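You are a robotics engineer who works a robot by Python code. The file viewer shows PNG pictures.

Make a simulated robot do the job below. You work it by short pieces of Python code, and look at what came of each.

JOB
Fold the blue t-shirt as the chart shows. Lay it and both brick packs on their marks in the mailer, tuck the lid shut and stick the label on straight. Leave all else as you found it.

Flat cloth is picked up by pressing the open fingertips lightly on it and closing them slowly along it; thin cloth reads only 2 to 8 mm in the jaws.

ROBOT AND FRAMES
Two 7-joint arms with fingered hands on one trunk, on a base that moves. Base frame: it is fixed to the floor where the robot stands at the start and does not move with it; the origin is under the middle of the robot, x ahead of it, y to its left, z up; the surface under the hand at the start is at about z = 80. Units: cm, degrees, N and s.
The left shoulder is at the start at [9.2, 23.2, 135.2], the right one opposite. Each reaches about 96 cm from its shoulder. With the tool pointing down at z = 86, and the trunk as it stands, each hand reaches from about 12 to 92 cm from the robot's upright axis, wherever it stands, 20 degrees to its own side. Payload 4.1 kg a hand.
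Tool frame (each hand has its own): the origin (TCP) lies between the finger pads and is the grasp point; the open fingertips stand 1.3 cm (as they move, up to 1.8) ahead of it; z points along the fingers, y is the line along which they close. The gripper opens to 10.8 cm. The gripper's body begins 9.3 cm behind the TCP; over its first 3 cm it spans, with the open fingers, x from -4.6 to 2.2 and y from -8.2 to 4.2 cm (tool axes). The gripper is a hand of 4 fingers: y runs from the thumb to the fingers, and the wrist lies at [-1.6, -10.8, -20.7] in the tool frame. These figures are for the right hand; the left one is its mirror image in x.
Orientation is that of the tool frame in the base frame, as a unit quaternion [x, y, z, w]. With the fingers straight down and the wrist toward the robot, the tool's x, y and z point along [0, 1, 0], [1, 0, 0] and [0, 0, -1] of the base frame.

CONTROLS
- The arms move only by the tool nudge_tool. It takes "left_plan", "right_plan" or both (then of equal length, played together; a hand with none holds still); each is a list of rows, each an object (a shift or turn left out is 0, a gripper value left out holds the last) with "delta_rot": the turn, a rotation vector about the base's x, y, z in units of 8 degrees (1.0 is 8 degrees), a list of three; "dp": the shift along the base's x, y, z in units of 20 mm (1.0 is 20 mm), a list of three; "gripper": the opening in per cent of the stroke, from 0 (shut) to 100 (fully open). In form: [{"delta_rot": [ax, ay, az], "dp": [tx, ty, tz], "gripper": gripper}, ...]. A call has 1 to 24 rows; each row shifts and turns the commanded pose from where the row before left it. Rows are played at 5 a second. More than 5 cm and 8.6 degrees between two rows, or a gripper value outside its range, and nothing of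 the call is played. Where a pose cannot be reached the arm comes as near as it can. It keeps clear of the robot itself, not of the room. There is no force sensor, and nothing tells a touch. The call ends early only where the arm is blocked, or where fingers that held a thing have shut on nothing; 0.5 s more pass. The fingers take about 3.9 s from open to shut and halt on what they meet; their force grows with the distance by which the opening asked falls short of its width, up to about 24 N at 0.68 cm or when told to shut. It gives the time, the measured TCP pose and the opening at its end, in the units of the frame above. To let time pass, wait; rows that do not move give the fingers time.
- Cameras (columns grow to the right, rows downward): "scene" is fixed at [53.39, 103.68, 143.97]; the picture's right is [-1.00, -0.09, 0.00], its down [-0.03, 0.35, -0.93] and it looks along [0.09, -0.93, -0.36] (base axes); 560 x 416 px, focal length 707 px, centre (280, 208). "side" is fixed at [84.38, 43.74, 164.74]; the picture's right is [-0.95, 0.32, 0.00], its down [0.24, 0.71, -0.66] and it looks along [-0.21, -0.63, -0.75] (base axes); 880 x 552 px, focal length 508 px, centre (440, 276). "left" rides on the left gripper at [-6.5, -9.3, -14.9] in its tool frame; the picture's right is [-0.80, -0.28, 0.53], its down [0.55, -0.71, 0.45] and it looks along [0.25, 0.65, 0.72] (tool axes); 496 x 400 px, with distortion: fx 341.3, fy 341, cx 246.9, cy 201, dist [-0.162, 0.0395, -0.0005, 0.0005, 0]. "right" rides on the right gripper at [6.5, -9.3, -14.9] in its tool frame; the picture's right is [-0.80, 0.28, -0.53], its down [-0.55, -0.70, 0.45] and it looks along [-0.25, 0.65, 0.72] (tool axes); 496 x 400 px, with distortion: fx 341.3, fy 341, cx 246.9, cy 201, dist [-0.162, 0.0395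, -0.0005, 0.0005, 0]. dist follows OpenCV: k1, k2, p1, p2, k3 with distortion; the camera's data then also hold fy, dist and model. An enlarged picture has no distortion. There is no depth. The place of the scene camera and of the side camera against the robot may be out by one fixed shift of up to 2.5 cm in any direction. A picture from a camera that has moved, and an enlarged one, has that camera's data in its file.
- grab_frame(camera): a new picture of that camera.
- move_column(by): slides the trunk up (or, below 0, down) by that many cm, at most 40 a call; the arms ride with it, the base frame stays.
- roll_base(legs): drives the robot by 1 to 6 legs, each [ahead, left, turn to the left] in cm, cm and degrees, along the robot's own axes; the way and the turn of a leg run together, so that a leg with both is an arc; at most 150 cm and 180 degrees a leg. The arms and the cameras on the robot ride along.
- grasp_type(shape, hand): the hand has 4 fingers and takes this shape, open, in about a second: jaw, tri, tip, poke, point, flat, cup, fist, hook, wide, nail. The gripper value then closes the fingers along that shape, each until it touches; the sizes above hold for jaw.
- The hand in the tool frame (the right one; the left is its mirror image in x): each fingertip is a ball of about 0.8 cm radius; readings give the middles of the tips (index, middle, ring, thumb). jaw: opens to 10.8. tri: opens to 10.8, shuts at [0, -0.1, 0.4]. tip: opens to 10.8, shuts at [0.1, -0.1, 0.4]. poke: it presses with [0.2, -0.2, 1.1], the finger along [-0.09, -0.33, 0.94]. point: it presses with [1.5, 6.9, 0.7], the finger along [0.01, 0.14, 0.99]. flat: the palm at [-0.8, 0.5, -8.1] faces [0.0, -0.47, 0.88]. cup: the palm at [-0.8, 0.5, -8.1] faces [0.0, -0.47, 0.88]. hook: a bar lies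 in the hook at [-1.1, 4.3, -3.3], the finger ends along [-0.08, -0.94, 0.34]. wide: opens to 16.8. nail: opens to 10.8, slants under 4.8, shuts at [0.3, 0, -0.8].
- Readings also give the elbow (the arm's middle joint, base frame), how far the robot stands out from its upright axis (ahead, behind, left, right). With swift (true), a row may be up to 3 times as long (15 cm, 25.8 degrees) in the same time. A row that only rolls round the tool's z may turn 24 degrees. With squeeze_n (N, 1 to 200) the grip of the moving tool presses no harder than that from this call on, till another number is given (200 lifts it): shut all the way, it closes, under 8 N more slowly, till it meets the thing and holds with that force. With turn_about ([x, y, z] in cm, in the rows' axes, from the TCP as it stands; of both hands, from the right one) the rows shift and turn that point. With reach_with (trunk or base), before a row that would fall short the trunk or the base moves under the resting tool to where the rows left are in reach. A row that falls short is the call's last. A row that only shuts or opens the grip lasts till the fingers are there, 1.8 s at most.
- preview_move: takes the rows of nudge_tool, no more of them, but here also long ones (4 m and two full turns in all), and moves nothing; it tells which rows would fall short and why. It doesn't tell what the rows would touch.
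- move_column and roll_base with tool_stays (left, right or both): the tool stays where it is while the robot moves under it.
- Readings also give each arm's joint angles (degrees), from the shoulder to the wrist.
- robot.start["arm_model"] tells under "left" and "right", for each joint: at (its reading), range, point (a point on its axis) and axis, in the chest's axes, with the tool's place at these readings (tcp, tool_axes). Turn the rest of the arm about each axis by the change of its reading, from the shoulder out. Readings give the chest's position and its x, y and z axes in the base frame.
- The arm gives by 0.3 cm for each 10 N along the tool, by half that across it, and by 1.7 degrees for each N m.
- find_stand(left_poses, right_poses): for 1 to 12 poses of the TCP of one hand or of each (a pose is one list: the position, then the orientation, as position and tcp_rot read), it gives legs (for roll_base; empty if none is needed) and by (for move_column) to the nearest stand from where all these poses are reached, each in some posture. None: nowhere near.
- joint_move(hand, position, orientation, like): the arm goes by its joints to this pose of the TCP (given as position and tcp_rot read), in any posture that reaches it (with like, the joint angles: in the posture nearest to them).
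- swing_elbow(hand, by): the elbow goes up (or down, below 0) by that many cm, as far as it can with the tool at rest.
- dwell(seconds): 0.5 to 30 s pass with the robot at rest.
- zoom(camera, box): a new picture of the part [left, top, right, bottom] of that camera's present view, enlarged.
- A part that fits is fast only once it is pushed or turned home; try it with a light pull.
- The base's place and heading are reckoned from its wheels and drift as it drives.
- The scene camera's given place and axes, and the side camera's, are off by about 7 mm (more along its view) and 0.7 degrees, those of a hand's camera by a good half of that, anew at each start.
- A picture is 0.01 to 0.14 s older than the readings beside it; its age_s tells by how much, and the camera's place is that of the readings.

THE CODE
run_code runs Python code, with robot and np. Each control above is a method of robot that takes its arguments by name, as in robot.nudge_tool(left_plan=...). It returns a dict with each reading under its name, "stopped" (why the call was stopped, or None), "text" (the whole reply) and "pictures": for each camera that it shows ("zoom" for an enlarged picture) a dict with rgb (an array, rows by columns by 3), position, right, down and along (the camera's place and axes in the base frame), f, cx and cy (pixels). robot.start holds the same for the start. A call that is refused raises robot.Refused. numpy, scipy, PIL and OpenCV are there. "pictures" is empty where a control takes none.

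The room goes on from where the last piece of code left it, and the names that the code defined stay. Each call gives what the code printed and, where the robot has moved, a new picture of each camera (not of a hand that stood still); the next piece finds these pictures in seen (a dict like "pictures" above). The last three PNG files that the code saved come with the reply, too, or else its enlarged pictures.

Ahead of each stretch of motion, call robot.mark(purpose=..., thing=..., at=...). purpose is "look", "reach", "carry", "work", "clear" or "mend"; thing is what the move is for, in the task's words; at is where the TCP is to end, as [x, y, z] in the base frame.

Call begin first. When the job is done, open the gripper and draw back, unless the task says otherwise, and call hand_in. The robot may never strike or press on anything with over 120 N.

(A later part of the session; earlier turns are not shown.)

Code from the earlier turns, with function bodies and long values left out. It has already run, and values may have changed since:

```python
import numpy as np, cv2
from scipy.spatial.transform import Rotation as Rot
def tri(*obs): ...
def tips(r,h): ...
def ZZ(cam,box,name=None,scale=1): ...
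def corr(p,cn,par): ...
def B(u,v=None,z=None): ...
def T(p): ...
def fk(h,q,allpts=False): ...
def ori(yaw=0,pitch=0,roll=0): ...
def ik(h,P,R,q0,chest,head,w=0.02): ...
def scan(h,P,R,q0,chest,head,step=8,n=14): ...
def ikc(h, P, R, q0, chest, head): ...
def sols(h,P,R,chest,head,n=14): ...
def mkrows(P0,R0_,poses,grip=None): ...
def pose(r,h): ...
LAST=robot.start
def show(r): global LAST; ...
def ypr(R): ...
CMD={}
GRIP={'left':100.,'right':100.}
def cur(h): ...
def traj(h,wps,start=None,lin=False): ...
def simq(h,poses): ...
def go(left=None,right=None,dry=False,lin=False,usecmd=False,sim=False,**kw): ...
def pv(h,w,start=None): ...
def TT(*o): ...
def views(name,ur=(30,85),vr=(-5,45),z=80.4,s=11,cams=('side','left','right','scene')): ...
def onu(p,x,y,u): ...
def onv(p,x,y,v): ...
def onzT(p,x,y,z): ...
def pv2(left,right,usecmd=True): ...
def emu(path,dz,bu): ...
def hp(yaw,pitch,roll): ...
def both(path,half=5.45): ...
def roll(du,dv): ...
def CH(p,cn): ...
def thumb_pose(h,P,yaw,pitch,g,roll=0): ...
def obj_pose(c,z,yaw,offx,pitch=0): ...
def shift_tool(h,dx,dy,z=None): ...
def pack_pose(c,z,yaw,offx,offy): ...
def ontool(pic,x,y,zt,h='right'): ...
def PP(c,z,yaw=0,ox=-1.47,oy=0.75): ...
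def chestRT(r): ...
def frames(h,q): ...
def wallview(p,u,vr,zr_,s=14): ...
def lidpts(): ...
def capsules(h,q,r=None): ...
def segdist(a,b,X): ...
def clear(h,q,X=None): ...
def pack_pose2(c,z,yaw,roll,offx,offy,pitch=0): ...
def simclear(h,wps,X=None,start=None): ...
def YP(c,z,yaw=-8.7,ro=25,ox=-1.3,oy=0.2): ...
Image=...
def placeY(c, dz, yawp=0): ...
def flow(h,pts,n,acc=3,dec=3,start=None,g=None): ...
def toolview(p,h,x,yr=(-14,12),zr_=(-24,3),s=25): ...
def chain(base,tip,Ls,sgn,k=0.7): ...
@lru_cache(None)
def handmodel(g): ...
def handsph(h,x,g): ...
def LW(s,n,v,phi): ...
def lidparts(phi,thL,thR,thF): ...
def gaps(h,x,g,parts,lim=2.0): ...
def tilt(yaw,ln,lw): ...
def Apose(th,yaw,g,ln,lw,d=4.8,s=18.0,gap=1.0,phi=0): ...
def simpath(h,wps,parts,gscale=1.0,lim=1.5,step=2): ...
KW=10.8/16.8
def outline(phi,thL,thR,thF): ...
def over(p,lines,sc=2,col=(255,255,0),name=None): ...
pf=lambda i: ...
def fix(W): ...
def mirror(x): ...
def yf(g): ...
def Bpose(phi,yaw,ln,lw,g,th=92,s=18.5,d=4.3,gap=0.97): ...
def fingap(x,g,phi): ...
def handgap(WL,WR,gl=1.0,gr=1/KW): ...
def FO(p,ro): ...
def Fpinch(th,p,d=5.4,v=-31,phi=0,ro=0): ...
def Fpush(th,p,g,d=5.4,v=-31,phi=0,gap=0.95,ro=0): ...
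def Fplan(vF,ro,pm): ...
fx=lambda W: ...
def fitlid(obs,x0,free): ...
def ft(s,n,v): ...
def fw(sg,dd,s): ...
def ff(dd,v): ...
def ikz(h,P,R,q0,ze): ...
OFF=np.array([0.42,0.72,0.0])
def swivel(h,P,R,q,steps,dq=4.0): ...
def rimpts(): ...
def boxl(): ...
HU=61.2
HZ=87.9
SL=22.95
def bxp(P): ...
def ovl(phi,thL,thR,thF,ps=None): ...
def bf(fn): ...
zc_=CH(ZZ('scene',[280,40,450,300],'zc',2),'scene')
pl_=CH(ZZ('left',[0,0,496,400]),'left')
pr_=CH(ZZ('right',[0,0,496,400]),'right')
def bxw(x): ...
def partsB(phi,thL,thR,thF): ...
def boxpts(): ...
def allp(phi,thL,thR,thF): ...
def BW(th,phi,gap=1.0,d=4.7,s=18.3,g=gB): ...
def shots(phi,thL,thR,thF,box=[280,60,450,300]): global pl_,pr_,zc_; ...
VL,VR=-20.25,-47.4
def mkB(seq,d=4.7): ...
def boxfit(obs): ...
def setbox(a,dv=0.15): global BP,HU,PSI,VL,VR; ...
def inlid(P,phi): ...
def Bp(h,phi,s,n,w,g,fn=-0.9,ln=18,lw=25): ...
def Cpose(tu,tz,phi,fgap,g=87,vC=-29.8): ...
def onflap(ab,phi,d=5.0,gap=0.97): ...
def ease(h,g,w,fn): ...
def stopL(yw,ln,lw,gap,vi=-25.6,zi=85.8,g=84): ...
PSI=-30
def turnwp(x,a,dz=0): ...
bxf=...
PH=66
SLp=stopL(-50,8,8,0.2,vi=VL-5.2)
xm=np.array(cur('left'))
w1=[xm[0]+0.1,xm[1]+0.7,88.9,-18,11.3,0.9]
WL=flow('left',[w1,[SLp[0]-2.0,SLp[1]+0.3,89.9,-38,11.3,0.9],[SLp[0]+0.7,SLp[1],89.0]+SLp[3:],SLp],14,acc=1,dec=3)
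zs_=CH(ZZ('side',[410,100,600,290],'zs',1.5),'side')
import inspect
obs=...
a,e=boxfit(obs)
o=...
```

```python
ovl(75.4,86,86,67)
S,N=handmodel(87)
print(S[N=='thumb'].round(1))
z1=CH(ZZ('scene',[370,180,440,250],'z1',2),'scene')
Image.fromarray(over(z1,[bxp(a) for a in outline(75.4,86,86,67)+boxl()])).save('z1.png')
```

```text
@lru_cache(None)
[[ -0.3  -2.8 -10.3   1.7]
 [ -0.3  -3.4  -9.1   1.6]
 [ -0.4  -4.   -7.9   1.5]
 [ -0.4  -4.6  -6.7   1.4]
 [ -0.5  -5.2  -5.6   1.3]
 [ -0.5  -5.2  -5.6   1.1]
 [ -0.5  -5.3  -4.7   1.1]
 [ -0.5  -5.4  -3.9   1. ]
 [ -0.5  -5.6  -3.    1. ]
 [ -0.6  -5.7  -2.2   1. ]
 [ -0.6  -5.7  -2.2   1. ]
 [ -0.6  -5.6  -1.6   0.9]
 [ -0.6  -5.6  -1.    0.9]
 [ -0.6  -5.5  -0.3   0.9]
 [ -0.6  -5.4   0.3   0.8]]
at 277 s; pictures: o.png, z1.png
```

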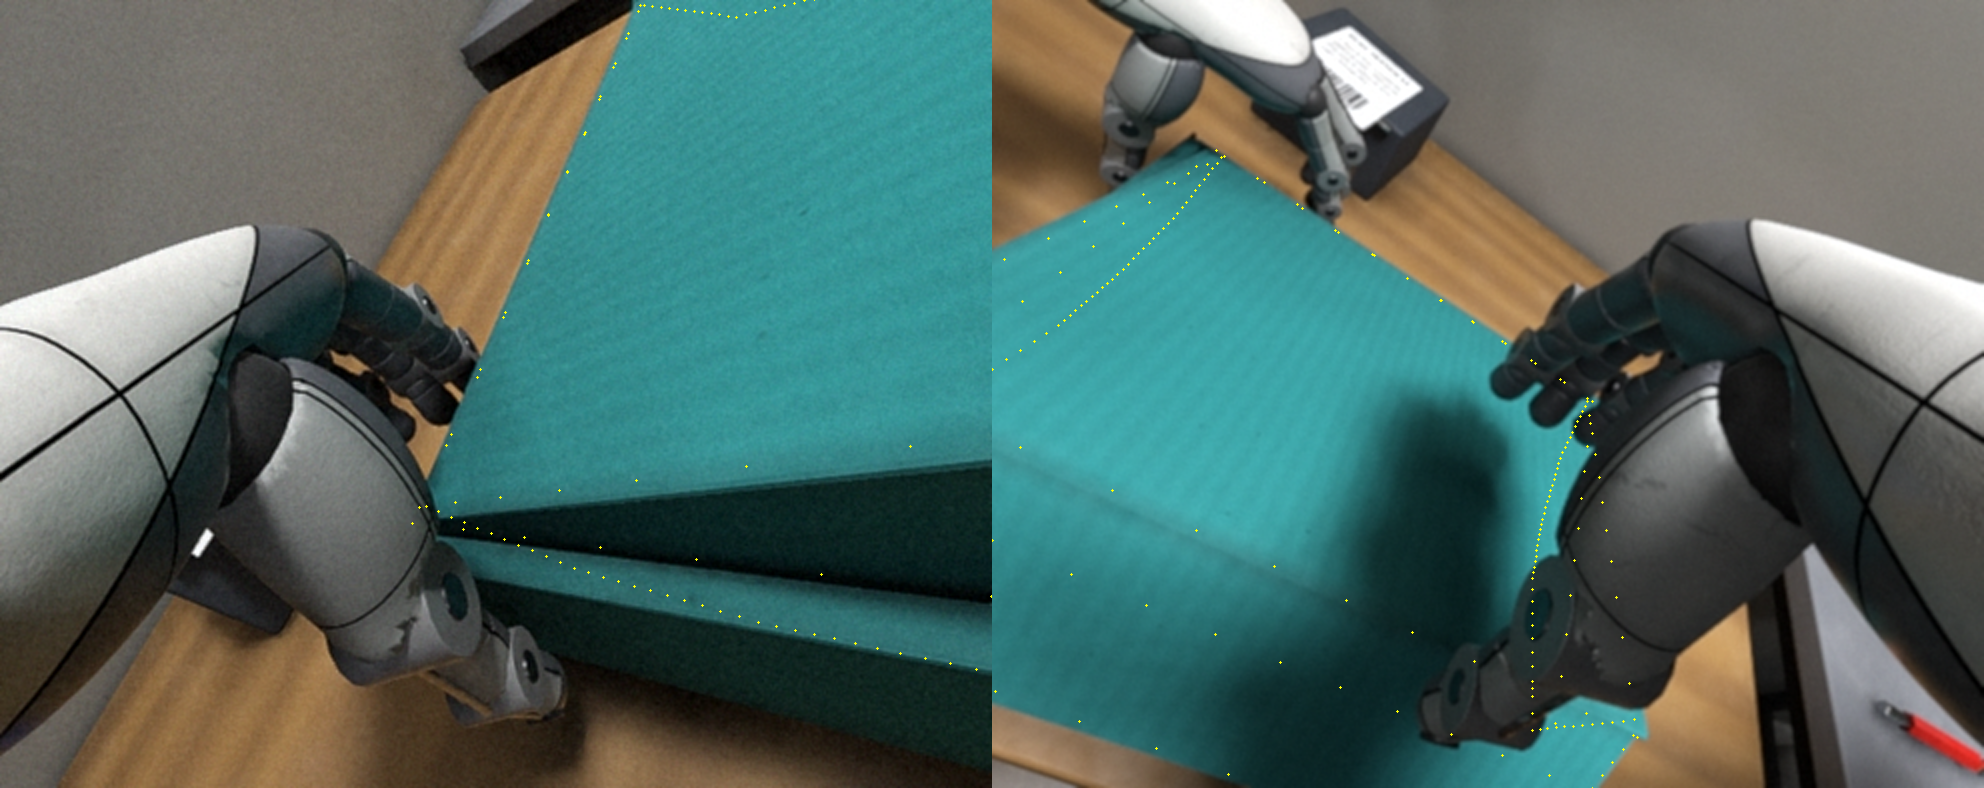

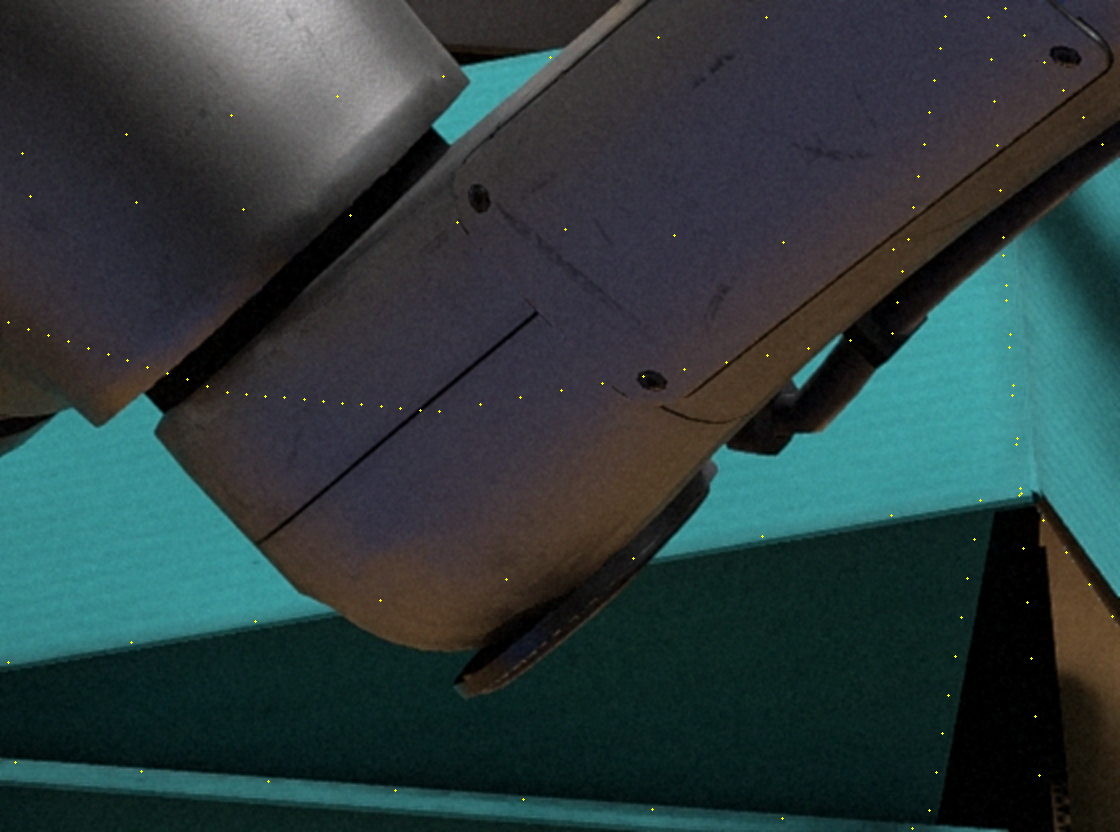

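```python
show(LAST)
PH=75.4
xl=stopL(-50,8,8,0.05,vi=VL-5.2); print('left',np.round(xl,2),np.round(CMD['left'],2))
print(gaps('left',xl,84,allp(75.4,86,86,67),2.5)); print(gaps('left',xl,84,allp(65,86,86,67),2.5))
G=98
def edge(phi,thf): 
    c=LW(SL+0.15,0,0,phi); a=np.radians(phi+thf); return np.array([c[0]-7.3*np.sin(a),c[2]+7.3*np.cos(a)])
for ph in(75.4,70,66): print(ph,edge(ph,67)-[HU,0])
VC=-28.0
def CP(du,z,phi,fg): return Cpose(HU+du,z,phi,fg,g=G,vC=VC)
key=[(-28.6,92.5,75.4,2.2),(-28.5,88.2,75.4,1.2),(-27.9,86.9,75.4,0.9),(-27.1,87.0,75.4,0.9),(-26.9,89.3,70.5,0.9),(-26.7,91.4,66,0.9)]
for k in key:
    x=CP(*k); print(k,np.round(x,1),gaps('right',x,G,allp(k[2],86,86,67),2.5))
wr=flow('right',[CP(*k) for k in key[:5]],16,g=([1,6],[87*KW,G*KW]))
wl=flow('left',[xl],7)+[(1,xl,84)]*9
wl=[(a,b,84) for a,b,c in wl]
simpath('right',wr,allp(75.4,86,86,67),gscale=1/KW)
print(handgap(wl,wr))
go(left=wl,right=wr,usecmd=True,lin=True,dry=True)
```

```text
t=276.7 stopped=None
left: T[58.67, -21.36, 85.29] yaw -50.9 z[0.139, -0.137, -0.981] gap 9.15 q[56, 36, -98, 65, 14, 3, 61] elbow[26.0, 6.0, 122.0]
      tips [[-0.94, 5.26, 0.42], [0.93, 5.33, 0.37], [2.74, 5.32, 0.08], [0.66, -5.31, 0.37]]
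right: T[39.92, -37.6, 97.54] yaw -1.4 z[0.069, 0.005, -0.998] gap 9.42 q[64, 39, -103, 124, 13, -87, 118] elbow[30.0, -72.0, 127.0]
      tips [[0.9, 5.45, 0.5], [-1.01, 5.39, 0.5], [-2.81, 5.48, 0.14], [-0.56, -5.37, 0.28]]
base [-16.81, -31.54, -5.9] chest [-15.79, -31.42, 139.0] out [78.0, 29.0, 47.0, 47.0]
left [ 57.19 -20.68  85.2  -47.93  11.26   0.92] [ 58.65 -21.31  85.2  -50.66  11.26   0.92]
{'index-panel': 0.1, 'index-box': 0.1, 'thumb-box': 1.4, 'middle-box': 1.5, 'middle-panel': 1.8}
{'index-panel': 0.1, 'index-box': 0.1, 'thumb-box': 1.4, 'middle-box': 1.5, 'middle-panel': 1.8, 'thumb-wingL': 2.4}
75.4 [-26.80814153  87.93908778]
70 [-26.68548757  90.46178329]
66 [-26.44178209  92.31702843]
(-28.6, 92.5, 75.4, 2.2) [ 36.1 -27.1  94.4   1.4  15.5   0. ] {'middle-panel': 2.2, 'index-panel': 2.2}
(-28.5, 88.2, 75.4, 1.2) [ 35.3 -27.1  91.9   1.4  34.9   0. ] {'thumb-flap': 1.0, 'middle-panel': 1.2, 'index-panel': 1.2, 'ring-panel': 1.5}
(-27.9, 86.9, 75.4, 0.9) [ 35.5 -27.1  91.1   1.4  41.2   0. ] {'thumb-flap': 0.7, 'middle-panel': 0.9, 'index-panel': 0.9, 'ring-panel': 1.1, 'index-flap': 2.4, 'ring-flap': 2.5}
(-27.1, 87.0, 75.4, 0.9) [ 36.4 -27.1  91.    1.4  38.8   0. ] {'thumb-flap': 0.0, 'middle-panel': 0.9, 'index-panel': 0.9, 'ring-panel': 1.2}
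(-26.9, 89.3, 70.5, 0.9) [ 37.  -27.1  92.9   1.4  33.6   0. ] {'thumb-flap': -0.2, 'middle-panel': 0.9, 'index-panel': 0.9, 'ring-panel': 1.2}
(-26.7, 91.4, 66, 0.9) [ 37.4 -27.1  94.6   1.4  29.1   0. ] {'thumb-flap': -0.2, 'middle-panel': 0.9, 'index-panel': 0.9, 'ring-panel': 1.2}
   1 [39.2, -36.0, 97.3, -0.8, 4.2, 0.0] 57 [63, 36, -103, 123, 13, -88, 119] 0.0 {}
   3 [38.0, -32.1, 96.4, 0.2, 6.8, 0.0] 60 [63, 30, -104, 120, 11, -92, 120] 0.0 {}
   5 [36.6, -27.8, 95.1, 1.2, 12.2, 0.0] 63 [61, 22, -107, 115, 6, -96, 123] 0.0 {}
   7 [35.7, -27.1, 93.6, 1.4, 20.9, 0.0] 63 [59, 18, -113, 110, -4, -101, 127] 0.0 {}
   9 [35.4, -27.1, 92.5, 1.4, 29.5, 0.0] 63 [57, 15, -118, 105, -11, -106, 130] 0.0 {'middle-panel': 1.4, 'index-panel': 1.4}
   11 [35.3, -27.1, 91.5, 1.4, 38.2, 0.0] 63 [55, 11, -123, 99, -18, -110, 133] 0.0 {'thumb-flap': 0.8, 'middle-panel': 1.1, 'index-panel': 1.1, 'ring-panel': 1.3}
   13 [36.7, -27.1, 91.3, 1.4, 36.7, 0.0] 63 [56, 12, -121, 98, -16, -107, 133] 0.0 {'thumb-flap': -0.4, 'middle-panel': 1.2, 'index-panel': 1.2, 'ring-panel': 1.4}
   15 [37.0, -27.1, 92.9, 1.4, 33.6, 0.0] 63 [58, 14, -119, 102, -13, -106, 131] 0.0 {'thumb-flap': 0.1}
[16.8, 16.1, 14.8, 12.5, 10.3, 8.2, 7.6, 7.8, 8.0, 8.2, 8.4, 8.5, 8.4, 8.0, 7.8, 7.7]
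left 16 rows, max step 0.4 cm 0.7 deg
right 16 rows, max step 2.38 cm 4.3 deg
PREVIEW: every row is in reach
left fingertips at the last pose, as now bent (base frame): [[56.3, -32.7, 85.8], [57.9, -31.6, 85.9], [59.3, -30.5, 86.4], [51.7, -23.2, 84.0]]
right fingertips at the last pose, as now bent (base frame): [[38.2, -31.2, 95.4], [38.0, -33.1, 95.4], [37.7, -34.8, 95.8], [29.0, -31.7, 89.5]]
at 277 s; pictures: scene, side
```

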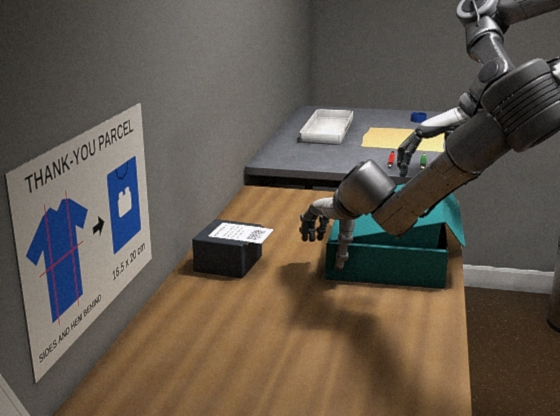

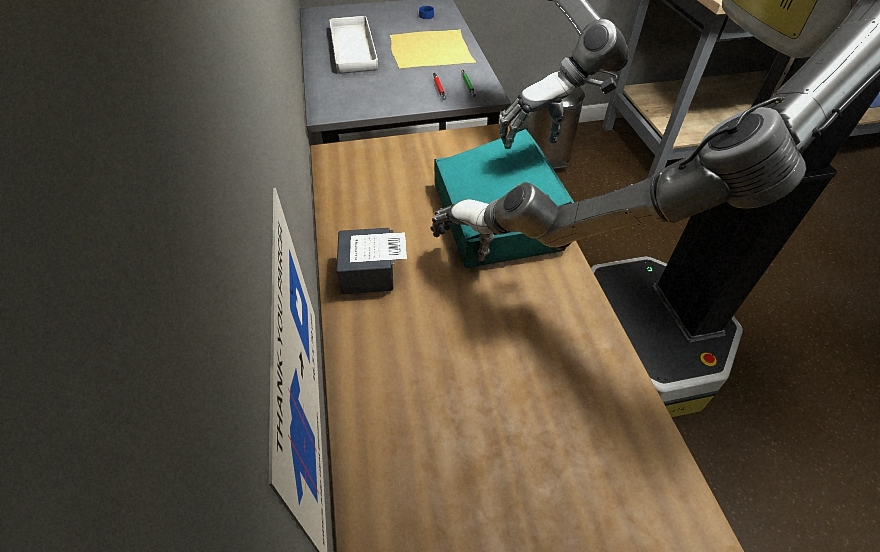

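```python
robot.mark(purpose='work',thing='front flap of the mailer lid',at=B(wr[-1][1][:3]).round(1).tolist())
r=go(left=wl,right=wr,usecmd=True,lin=True)
shots(70.5,86,86,67,box=[360,190,490,300])
```

```text
t=280.5 stopped=None
left: T[57.19, -20.69, 85.26] yaw -48.2 z[0.142, -0.134, -0.981] gap 9.1 q[53, 38, -94, 70, 12, -2, 61] elbow[25.0, 8.0, 122.0]
      tips [[-0.86, 5.26, 0.45], [0.93, 5.33, 0.37], [2.74, 5.32, 0.08], [0.66, -5.31, 0.37]]
right: T[37.2, -26.98, 92.79] yaw 1.6 z[0.56, 0.017, -0.828] gap 10.5 q[53, 15, -114, 101, -20, -104, 125] elbow[27.0, -59.0, 116.0]
      tips [[0.9, 5.86, 0.5], [-0.98, 5.91, 0.52], [-2.88, 5.59, -0.01], [-0.78, -5.49, 0.47]]
base [-16.81, -31.54, -5.9] chest [-15.83, -31.32, 138.99] out [77.0, 29.0, 49.0, 33.0]
Traceback (most recent call last):
  File "code150", line 4, in <module>
    shots(70.5,86,86,67,box=[360,190,490,300])
    ~~~~~^^^^^^^^^^^^^^^^^^^^^^^^^^^^^^^^^^^^^
  File "code129", line 5, in shots
    zc_=CH(ZZ('scene',box,'zc',2),'scene')
  File "code62", line 4, in CH
    q=C(p,cn)
  File "code6", line 58, in C
    def C(p,cn): return corr(p,cn,CP[cn])
                                  ~~^^^^
TypeError: 'function' object is not subscriptable
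at 281 s; pictures: scene, right, left, side, zc.png
```

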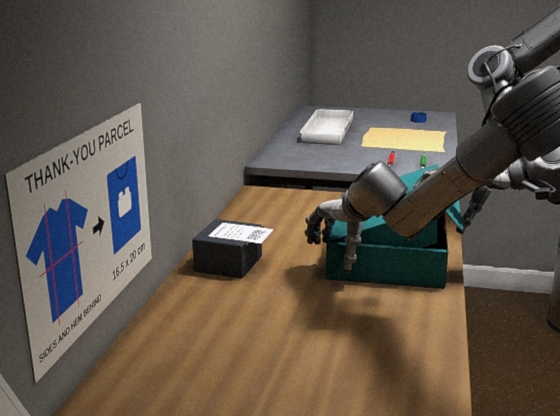

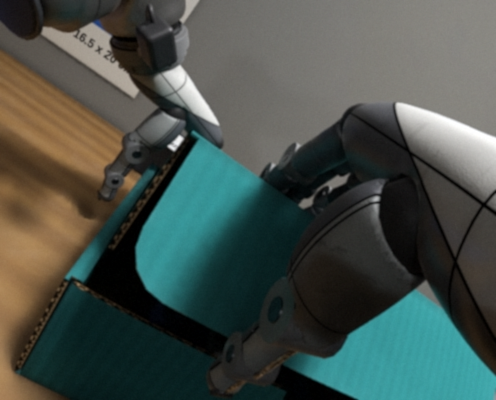

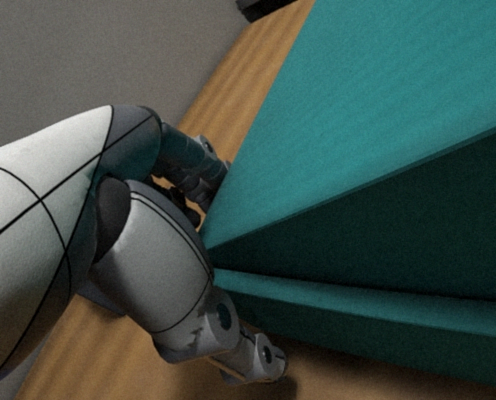

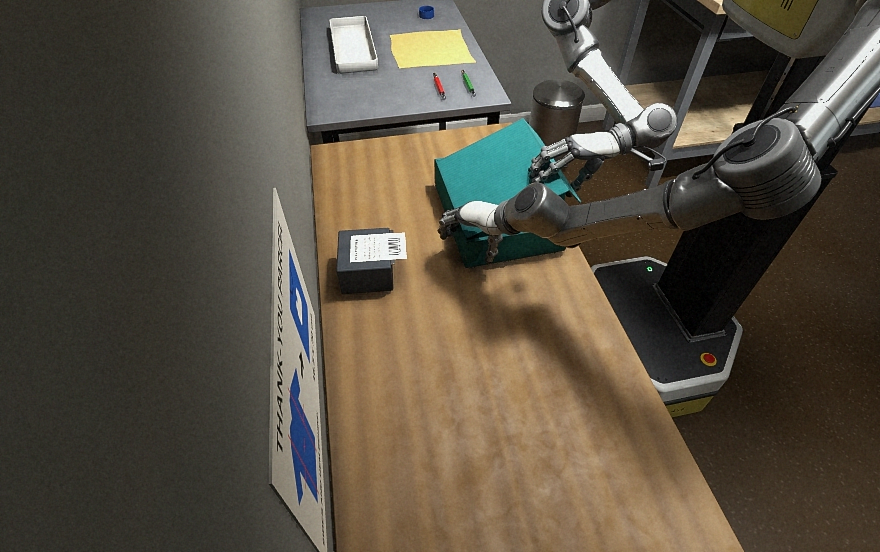

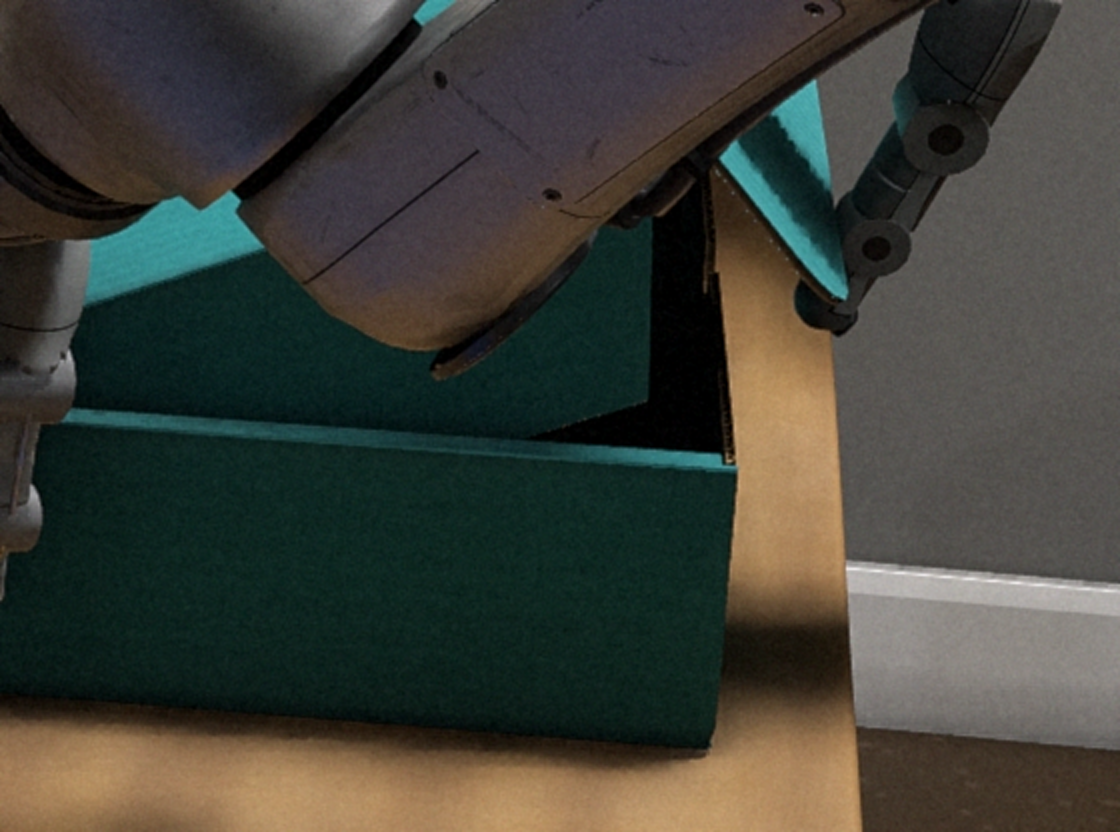

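```python
CPz=CP
import linecache
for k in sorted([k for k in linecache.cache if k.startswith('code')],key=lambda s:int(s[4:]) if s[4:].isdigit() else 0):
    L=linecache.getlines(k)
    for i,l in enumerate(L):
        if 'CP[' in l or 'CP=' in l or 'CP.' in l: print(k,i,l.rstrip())
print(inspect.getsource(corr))
import gc
c=[o for o in gc.get_objects() if isinstance(o,dict) and set(o.keys())>= {'scene','side'} and len(o)<=5 and not isinstance(o['scene'],dict)]
print(c)
```

```text
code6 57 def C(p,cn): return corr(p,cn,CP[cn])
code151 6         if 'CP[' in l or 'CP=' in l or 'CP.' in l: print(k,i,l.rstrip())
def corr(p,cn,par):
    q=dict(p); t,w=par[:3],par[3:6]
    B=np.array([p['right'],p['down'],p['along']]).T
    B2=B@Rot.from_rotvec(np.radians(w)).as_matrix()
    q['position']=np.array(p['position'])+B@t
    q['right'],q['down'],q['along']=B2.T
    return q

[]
at 281 s; pictures: none, as the robot has not moved
```

```python
def rec(raw,cor):
    Bm=np.array([raw['right'],raw['down'],raw['along']]).T; B2=np.array([cor['right'],cor['down'],cor['along']]).T
    w=Rot.from_matrix(np.linalg.inv(Bm)@B2).as_rotvec(degrees=True); t=np.linalg.inv(Bm)@(np.array(cor['position'])-np.array(raw['position']))
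    return np.r_[t,w]
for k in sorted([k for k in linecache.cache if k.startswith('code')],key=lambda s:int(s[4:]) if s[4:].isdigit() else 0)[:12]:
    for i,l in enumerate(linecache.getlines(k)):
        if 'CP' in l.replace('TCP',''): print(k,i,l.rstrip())
print(rec(seen['scene'],z1).round(3), rec(seen['side'],zs_).round(3))
print(pl_.keys()); print({k:v for k,v in pl_.items() if k!='rgb'})
print({k:v for k,v in seen['left'].items() if k!='rgb'})
```

```text
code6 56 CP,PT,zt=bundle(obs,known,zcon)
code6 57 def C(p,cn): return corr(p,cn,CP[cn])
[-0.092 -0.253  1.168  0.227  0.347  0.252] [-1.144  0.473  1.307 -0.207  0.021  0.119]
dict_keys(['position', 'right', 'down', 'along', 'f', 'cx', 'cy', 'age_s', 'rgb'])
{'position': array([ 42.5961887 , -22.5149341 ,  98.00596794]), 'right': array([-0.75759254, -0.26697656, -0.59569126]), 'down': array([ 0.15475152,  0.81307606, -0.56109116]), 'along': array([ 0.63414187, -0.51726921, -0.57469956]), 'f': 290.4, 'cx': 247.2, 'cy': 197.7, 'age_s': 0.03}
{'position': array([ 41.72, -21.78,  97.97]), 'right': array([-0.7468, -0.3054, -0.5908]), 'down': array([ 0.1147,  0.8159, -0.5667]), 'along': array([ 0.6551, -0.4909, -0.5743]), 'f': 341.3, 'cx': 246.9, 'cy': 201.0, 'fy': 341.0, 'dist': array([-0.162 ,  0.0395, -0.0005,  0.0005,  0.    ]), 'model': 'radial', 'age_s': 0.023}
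at 281 s; pictures: none, as the robot has not moved
```

```python
ns=dict(globals())
try:
    exec(''.join(linecache.getlines('code6')).replace('bundle(obs,known,zcon)\n','bundle(obs,known,zcon,False)\n'),ns)
    print({k:v.round(3) for k,v in ns['CP'].items()})
    CPn=ns['CP']
except Exception as e:
    print('fail',repr(e))
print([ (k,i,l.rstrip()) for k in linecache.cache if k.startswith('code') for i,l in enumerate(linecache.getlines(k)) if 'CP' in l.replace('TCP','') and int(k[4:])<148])
```

```text
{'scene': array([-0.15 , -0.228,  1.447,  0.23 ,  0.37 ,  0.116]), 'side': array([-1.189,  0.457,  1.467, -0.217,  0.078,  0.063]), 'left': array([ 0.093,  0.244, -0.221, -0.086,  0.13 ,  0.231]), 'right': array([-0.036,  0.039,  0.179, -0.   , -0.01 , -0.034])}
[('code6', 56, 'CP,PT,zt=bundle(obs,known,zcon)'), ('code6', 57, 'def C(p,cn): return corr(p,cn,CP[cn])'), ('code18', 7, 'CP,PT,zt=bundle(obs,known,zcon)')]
at 281 s; pictures: none, as the robot has not moved
```

```python
src=''.join(linecache.getlines('code18')[:8]).replace('bundle(obs,known,zcon)\n','bundle(obs,known,zcon,False)\n')
try:
    exec(src,ns); print({k:v.round(3) for k,v in ns['CP'].items()})
except Exception as e: print('fail',repr(e))
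CP=dict(ns['CP']); CP['scene']=rec(seen['scene'],z1); CP['side']=rec(seen['side'],zs_)
def CQ(du,z,phi,fg): return Cpose(HU+du,z,phi,fg,g=G,vC=VC)
shots(70,86,86,67,box=[360,190,490,300])
```

```text
{'scene': array([ 3.7900e-01,  1.3648e+01,  5.5610e+00,  8.0870e+00, -1.3000e-02,
        2.8650e+00]), 'side': array([-22.864,  19.465,  31.908,  13.79 ,  23.283,   8.257]), 'left': array([-1.631,  0.261, -0.979,  2.157, -0.322,  0.578]), 'right': array([11.515,  6.853,  1.209, -0.216,  5.428,  0.088])}
left cmd-meas [-0.    0.01 -0.06  0.07  0.02 -0.02]
right cmd-meas [-0.23 -0.11  0.07 -0.21 -0.52 -0.04]
at 281 s; pictures: zc.png, o.png
```

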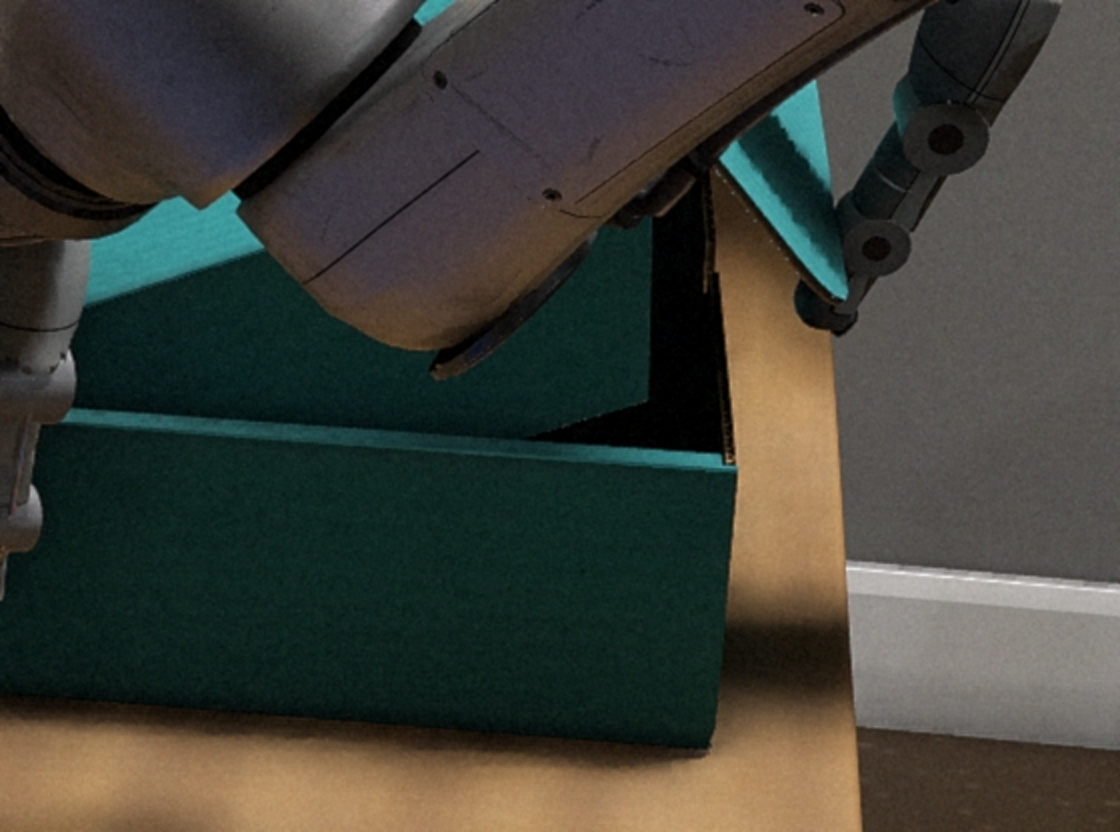

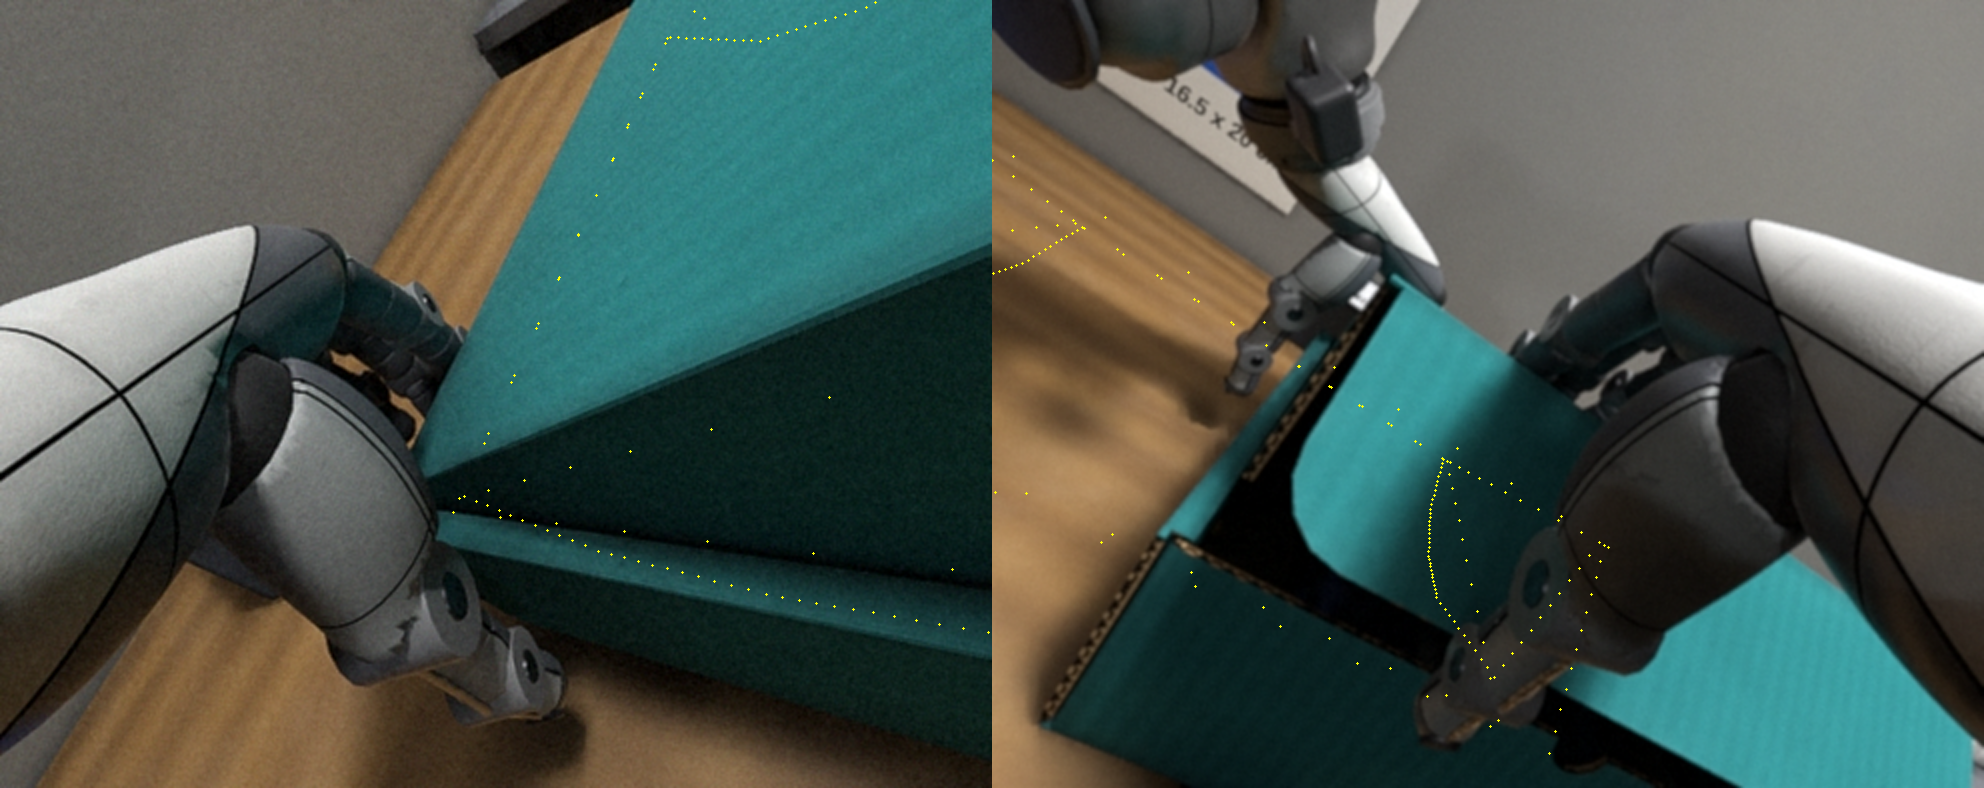

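```python
CP['left']=CPn['left']; CP['right']=CPn['right']
shots(69.5,86,86,67,box=[360,190,490,300])
Image.fromarray(over(zc_,[bxp(a) for a in outline(69.5,86,86,67)+boxl()])).save('zc.png')
```

```text
left cmd-meas [-0.    0.01 -0.06  0.07  0.02 -0.02]
right cmd-meas [-0.23 -0.11  0.07 -0.21 -0.52 -0.04]
at 281 s; pictures: o.png, zc.png
```

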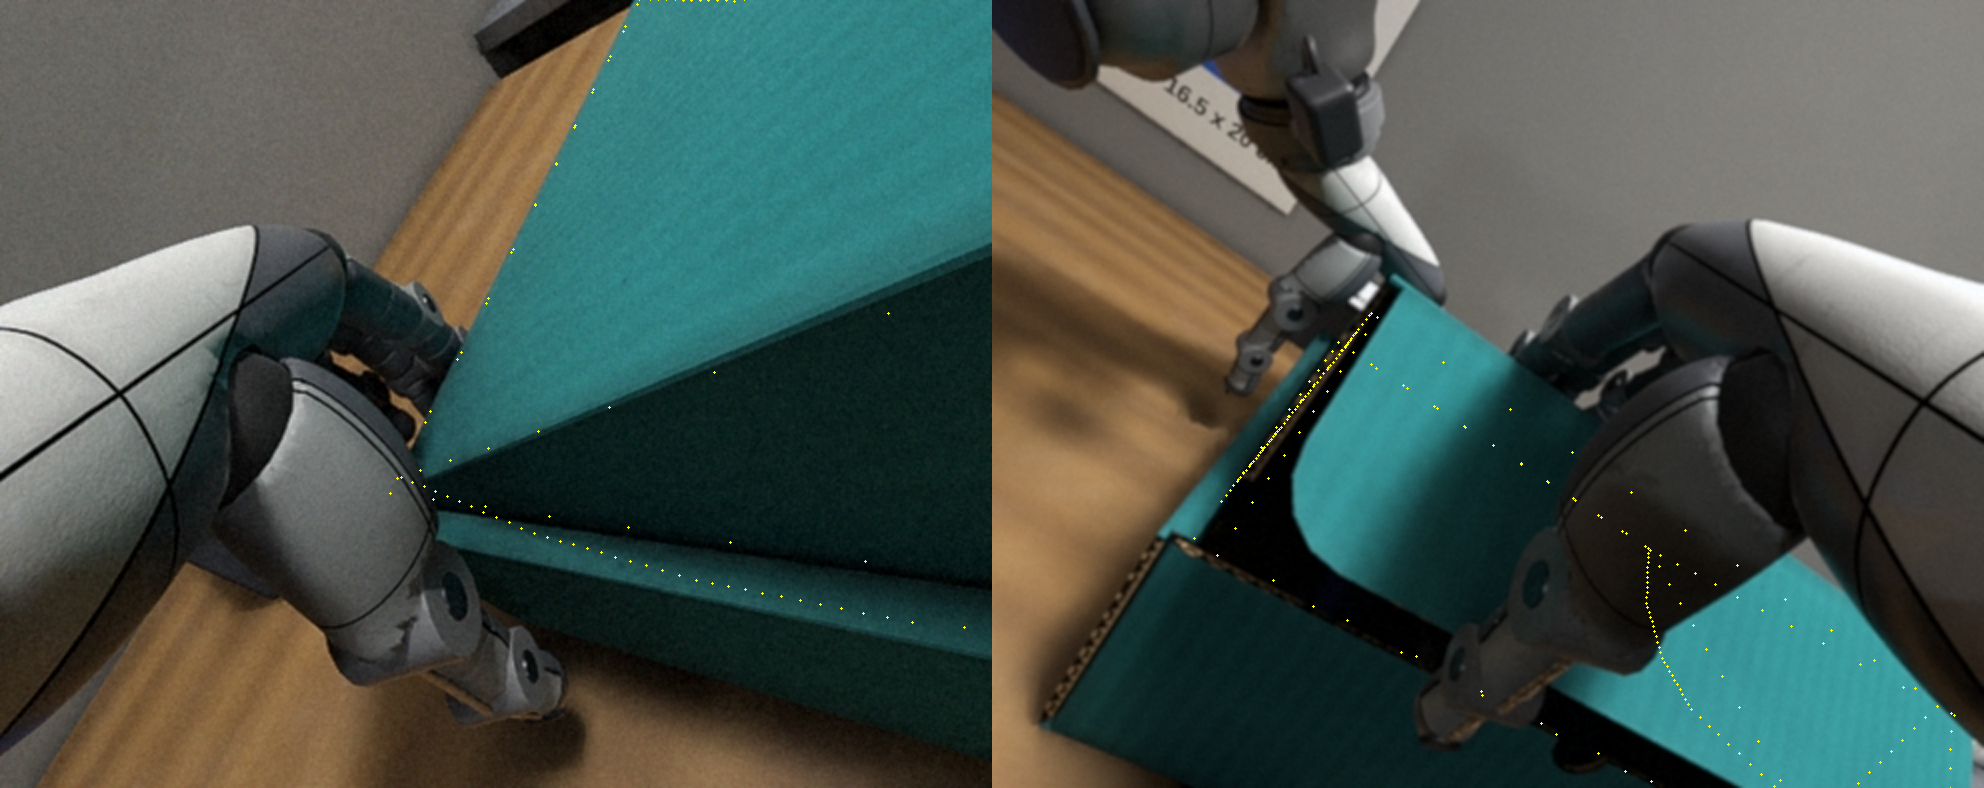

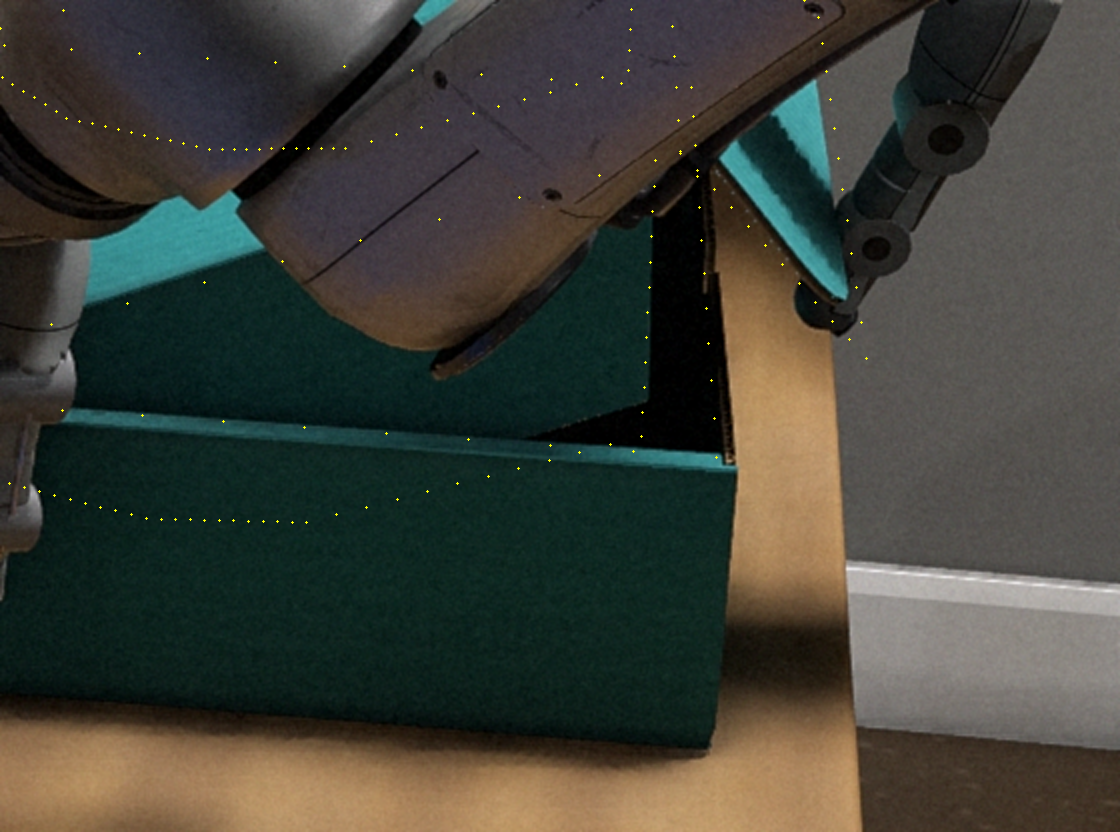

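```python
print(boxfit([(zc_,736/2,465/2,'LFt'),(zc_,712/2,748/2,'LFb'),(pr_,172/2,535/2,'LFt'),(pr_,51/2,722/2,'LFb')]))
o=[(pr_,401/2,276/2,bf(ft(SL+0.35,0,VL+0.3))),(zc_,845/2,300/2,bf(ff(7.3,VL-2))),(pr_,352/2,578/2,bf(ff(7.3,VL-2.6))),(pr_,302/2,472/2,bf(ff(4.7,VL-0.3)))]
print(fitlid(o,dict(phi=68,thF=66,du=0,dv=0,thL=86,thR=86),['phi','thF']))
r=robot.grab_frame(camera='side'); print(r['right_fingertips'] if 'right_fingertips' in r else r.keys())
print((T(tips(LAST,'right'))-OFF-[HU,0,0]).round(2))
for p in T(tips(LAST,'right'))-OFF: print(inlid(p,68).round(2))
zs_=CH(ZZ('side',[380,90,640,290],'zs',1.5),'side')
```

```text
(array([ 34.02, -47.95, -59.45]), np.float64(0.08))
({'phi': 67.75, 'thF': 69.55, 'du': 0.0, 'dv': 0.0, 'thL': 86.0, 'thR': 86.0}, array([0.48, 0.22, 0.14, 0.24, 0.42, 0.  , 0.21, 0.97]))
dict_keys(['stopped', 'text', 'taken', 'pictures'])
[[-16.9  -26.66  95.66]
 [-16.8  -28.54  95.67]
 [-17.3  -30.45  95.93]
 [-26.27 -28.6   89.32]]
[ 18.4   -0.94 -26.24]
[ 18.35  -0.97 -28.12]
[ 18.96  -1.   -30.02]
[ 24.75   8.46 -27.95]
at 281 s; pictures: zs.png
```

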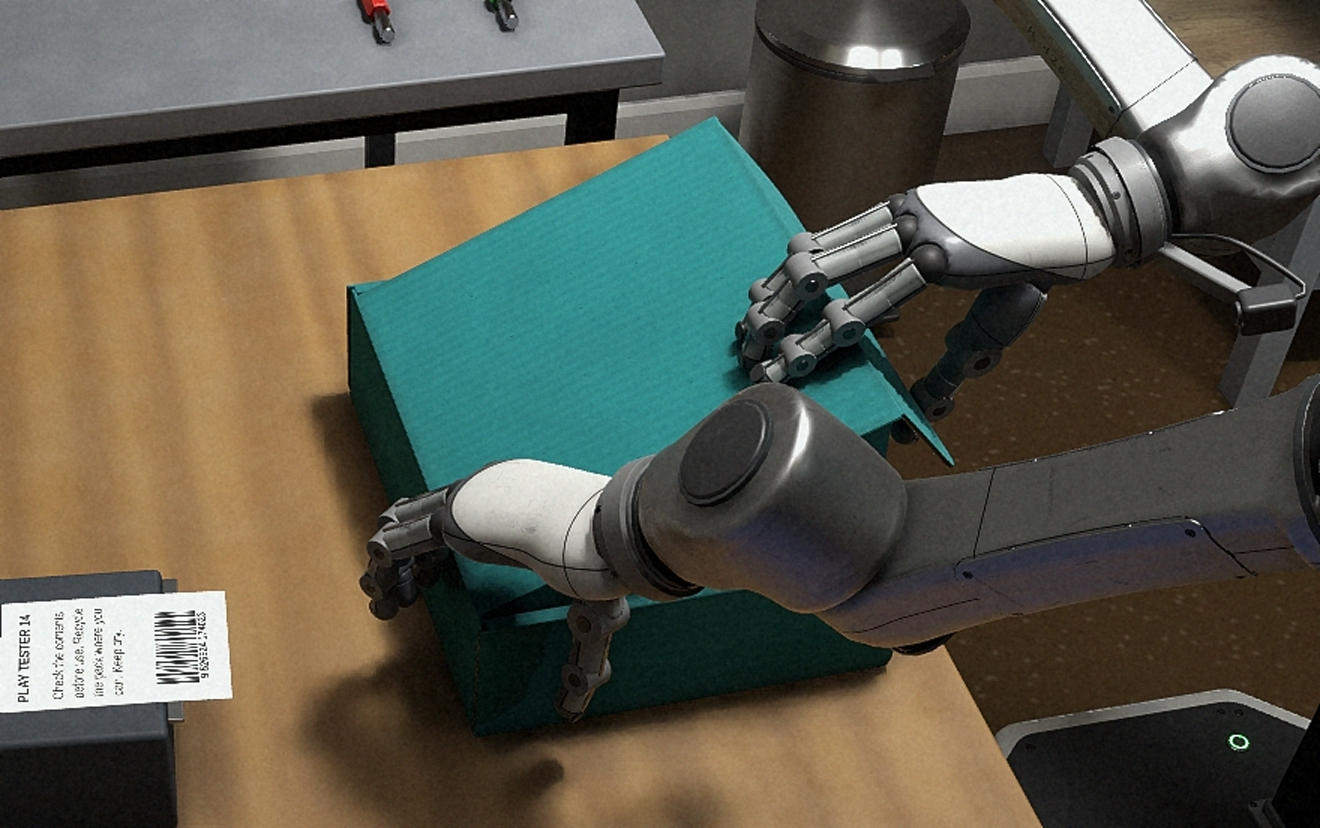

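```python
ob=[(zs_,480/1.5,626/1.5,'LBt'),(zs_,474/1.5,735/1.5,'LBb'),(zs_,886/1.5,667/1.5,'LFb'),(zs_,347/1.5,287/1.5,'RBt'),(zc_,736/2,465/2,'LFt'),(zc_,712/2,748/2,'LFb'),(pr_,172/2,535/2,'LFt')]
a,e=boxfit(ob); print(a,e); setbox(a)
print('LFt z',onv(zc_,736/2,465/2,-34.44+14.93-0.58) if 0 else '', T(tri((zc_,736/2,465/2),(pr_,172/2,535/2))[0]).round(2), T(tri((zc_,712/2,748/2),(zs_,886/1.5,667/1.5))[0]).round(2))
o=[(pr_,401/2,276/2,bf(ft(SL+0.35,0,VL+0.3))),(zs_,716/1.5,118/1.5,bf(ft(SL+0.35,0,VR-0.3))),(zs_,905/1.5,417/1.5,bf(ft(SL+0.35,0,VL+0.3))),(zc_,845/2,300/2,bf(ff(7.3,VL-2))),(zs_,953/1.5,465/1.5,bf(ff(7.0,VL-1.2)))]
print(fitlid(o,dict(phi=68,thF=66,du=0,dv=0,thL=86,thR=86),['phi','thF']))
print(np.round(CMD['right'],2))
```

```text
[ 58.78 -34.42   1.57] 0.23
LFt z  [ 34.93 -20.15  87.97] [ 35.02 -19.88  79.98]
({'phi': 67.05, 'thF': 71.01, 'du': 0.0, 'dv': 0.0, 'thL': 86.0, 'thR': 86.0}, array([0.29, 0.01, 0.07, 0.2 , 0.04, 0.1 , 0.01, 0.02, 0.02, 0.02]))
[ 36.97 -27.1   92.86   1.42  33.55   0.  ]
at 281 s; pictures: none, as the robot has not moved
```

```python
PHI=67.1
def CL(s,n,phi,fg):
    p=LW(s,n,0,phi); return Cpose(p[0],p[2],phi,fg,g=G,vC=VC)
key=[CL(26.2,8.1,PHI,0.25),CL(27.1,6.6,PHI,0.4),CL(26.7,5.2,PHI,0.5),CL(26.05,4.3,PHI,0.6)]
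wr=flow('right',key,10,acc=2,dec=2)
simpath('right',wr,allp(PHI,86,86,68),gscale=1/KW,step=1)
robot.mark(purpose='work',thing='front flap of the mailer lid',at=B(wr[-1][1][:3]).round(1).tolist())
r=go(right=wr,usecmd=True,lin=True)
shots(PHI,86,86,68,box=[400,190,490,300])
zs_=CH(ZZ('side',[380,90,640,290],'zs',1.5),'side')
```

```text
0 [36.9, -27.1, 93.1, 1.5, 32.4, 0.0] 63 [53, 16, -113, 102, -18, -104, 124] 0.0 {'middle-panel': -0.1, 'index-panel': -0.1, 'ring-panel': 0.2, 'thumb-flap': 0.7}
   1 [36.9, -27.1, 93.5, 1.5, 30.2, 0.0] 63 [54, 17, -112, 104, -16, -103, 123] 0.0 {'middle-panel': 0.1, 'index-panel': 0.2, 'ring-panel': 0.4, 'thumb-flap': 0.6}
   2 [36.9, -27.2, 94.0, 1.6, 26.9, 0.0] 63 [54, 18, -110, 107, -13, -102, 122] 0.0 {'middle-panel': 0.3, 'index-panel': 0.3, 'thumb-flap': 0.4, 'ring-panel': 0.6}
   3 [36.9, -27.2, 94.3, 1.6, 23.6, 0.0] 63 [55, 19, -108, 109, -10, -101, 121] 0.0 {'thumb-flap': 0.3, 'middle-panel': 0.4, 'index-panel': 0.4, 'ring-panel': 0.7}
   4 [37.0, -27.2, 94.6, 1.6, 20.2, 0.0] 63 [55, 20, -107, 110, -6, -99, 119] 0.0 {'middle-panel': 0.4, 'index-panel': 0.4, 'thumb-flap': 0.4, 'ring-panel': 0.7}
   5 [37.2, -27.1, 94.7, 1.6, 16.9, 0.0] 63 [56, 21, -105, 111, -3, -98, 118] 0.0 {'middle-panel': 0.4, 'index-panel': 0.4, 'thumb-flap': 0.6, 'ring-panel': 0.7}
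   6 [37.8, -27.1, 94.9, 1.6, 13.5, 0.0] 63 [57, 21, -102, 112, 1, -96, 116] 0.0 {'middle-panel': 0.5, 'index-panel': 0.5, 'thumb-flap': 0.6, 'ring-panel': 0.8}
   7 [38.4, -27.1, 95.0, 1.6, 10.2, 0.0] 63 [57, 22, -100, 112, 6, -93, 115] 0.0 {'middle-panel': 0.5, 'index-panel': 0.5, 'thumb-flap': 0.5, 'ring-panel': 0.9}
   8 [39.0, -27.1, 95.1, 1.6, 8.0, 0.0] 63 [58, 23, -99, 111, 9, -92, 114] 0.0 {'thumb-flap': 0.4, 'middle-panel': 0.6, 'index-panel': 0.6, 'ring-panel': 0.9}
   9 [39.3, -27.1, 95.1, 1.6, 6.9, 0.0] 63 [58, 23, -98, 111, 10, -91, 113] 0.0 {'thumb-flap': 0.3, 'middle-panel': 0.6, 'index-panel': 0.6, 'ring-panel': 1.0}
t=283.8 stopped=None
left: T[57.2, -20.71, 85.27] yaw -48.3 z[0.142, -0.134, -0.981] gap 9.15 q[53, 38, -94, 70, 12, -2, 61] elbow[25.0, 8.0, 122.0]
      tips [[-0.86, 5.26, 0.45], [0.93, 5.33, 0.37], [2.74, 5.32, 0.08], [0.66, -5.31, 0.37]]
right: T[39.37, -27.03, 95.06] yaw 1.4 z[0.124, 0.007, -0.992] gap 10.61 q[58, 22, -98, 111, 10, -92, 113] elbow[30.0, -62.0, 120.0]
      tips [[0.77, 6.02, 0.4], [-0.93, 6.17, 0.51], [-2.79, 6.08, 0.12], [-0.75, -5.89, 0.33]]
base [-16.81, -31.54, -5.9] chest [-15.81, -31.34, 139.04] out [77.0, 29.0, 49.0, 37.0]
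left cmd-meas [-0.01  0.03 -0.07  0.18  0.02 -0.03]
right cmd-meas [-0.11 -0.06  0.03  0.1  -0.26 -0.2 ]
at 284 s; pictures: scene, right, side, zc.png, o.png, zs.png
```

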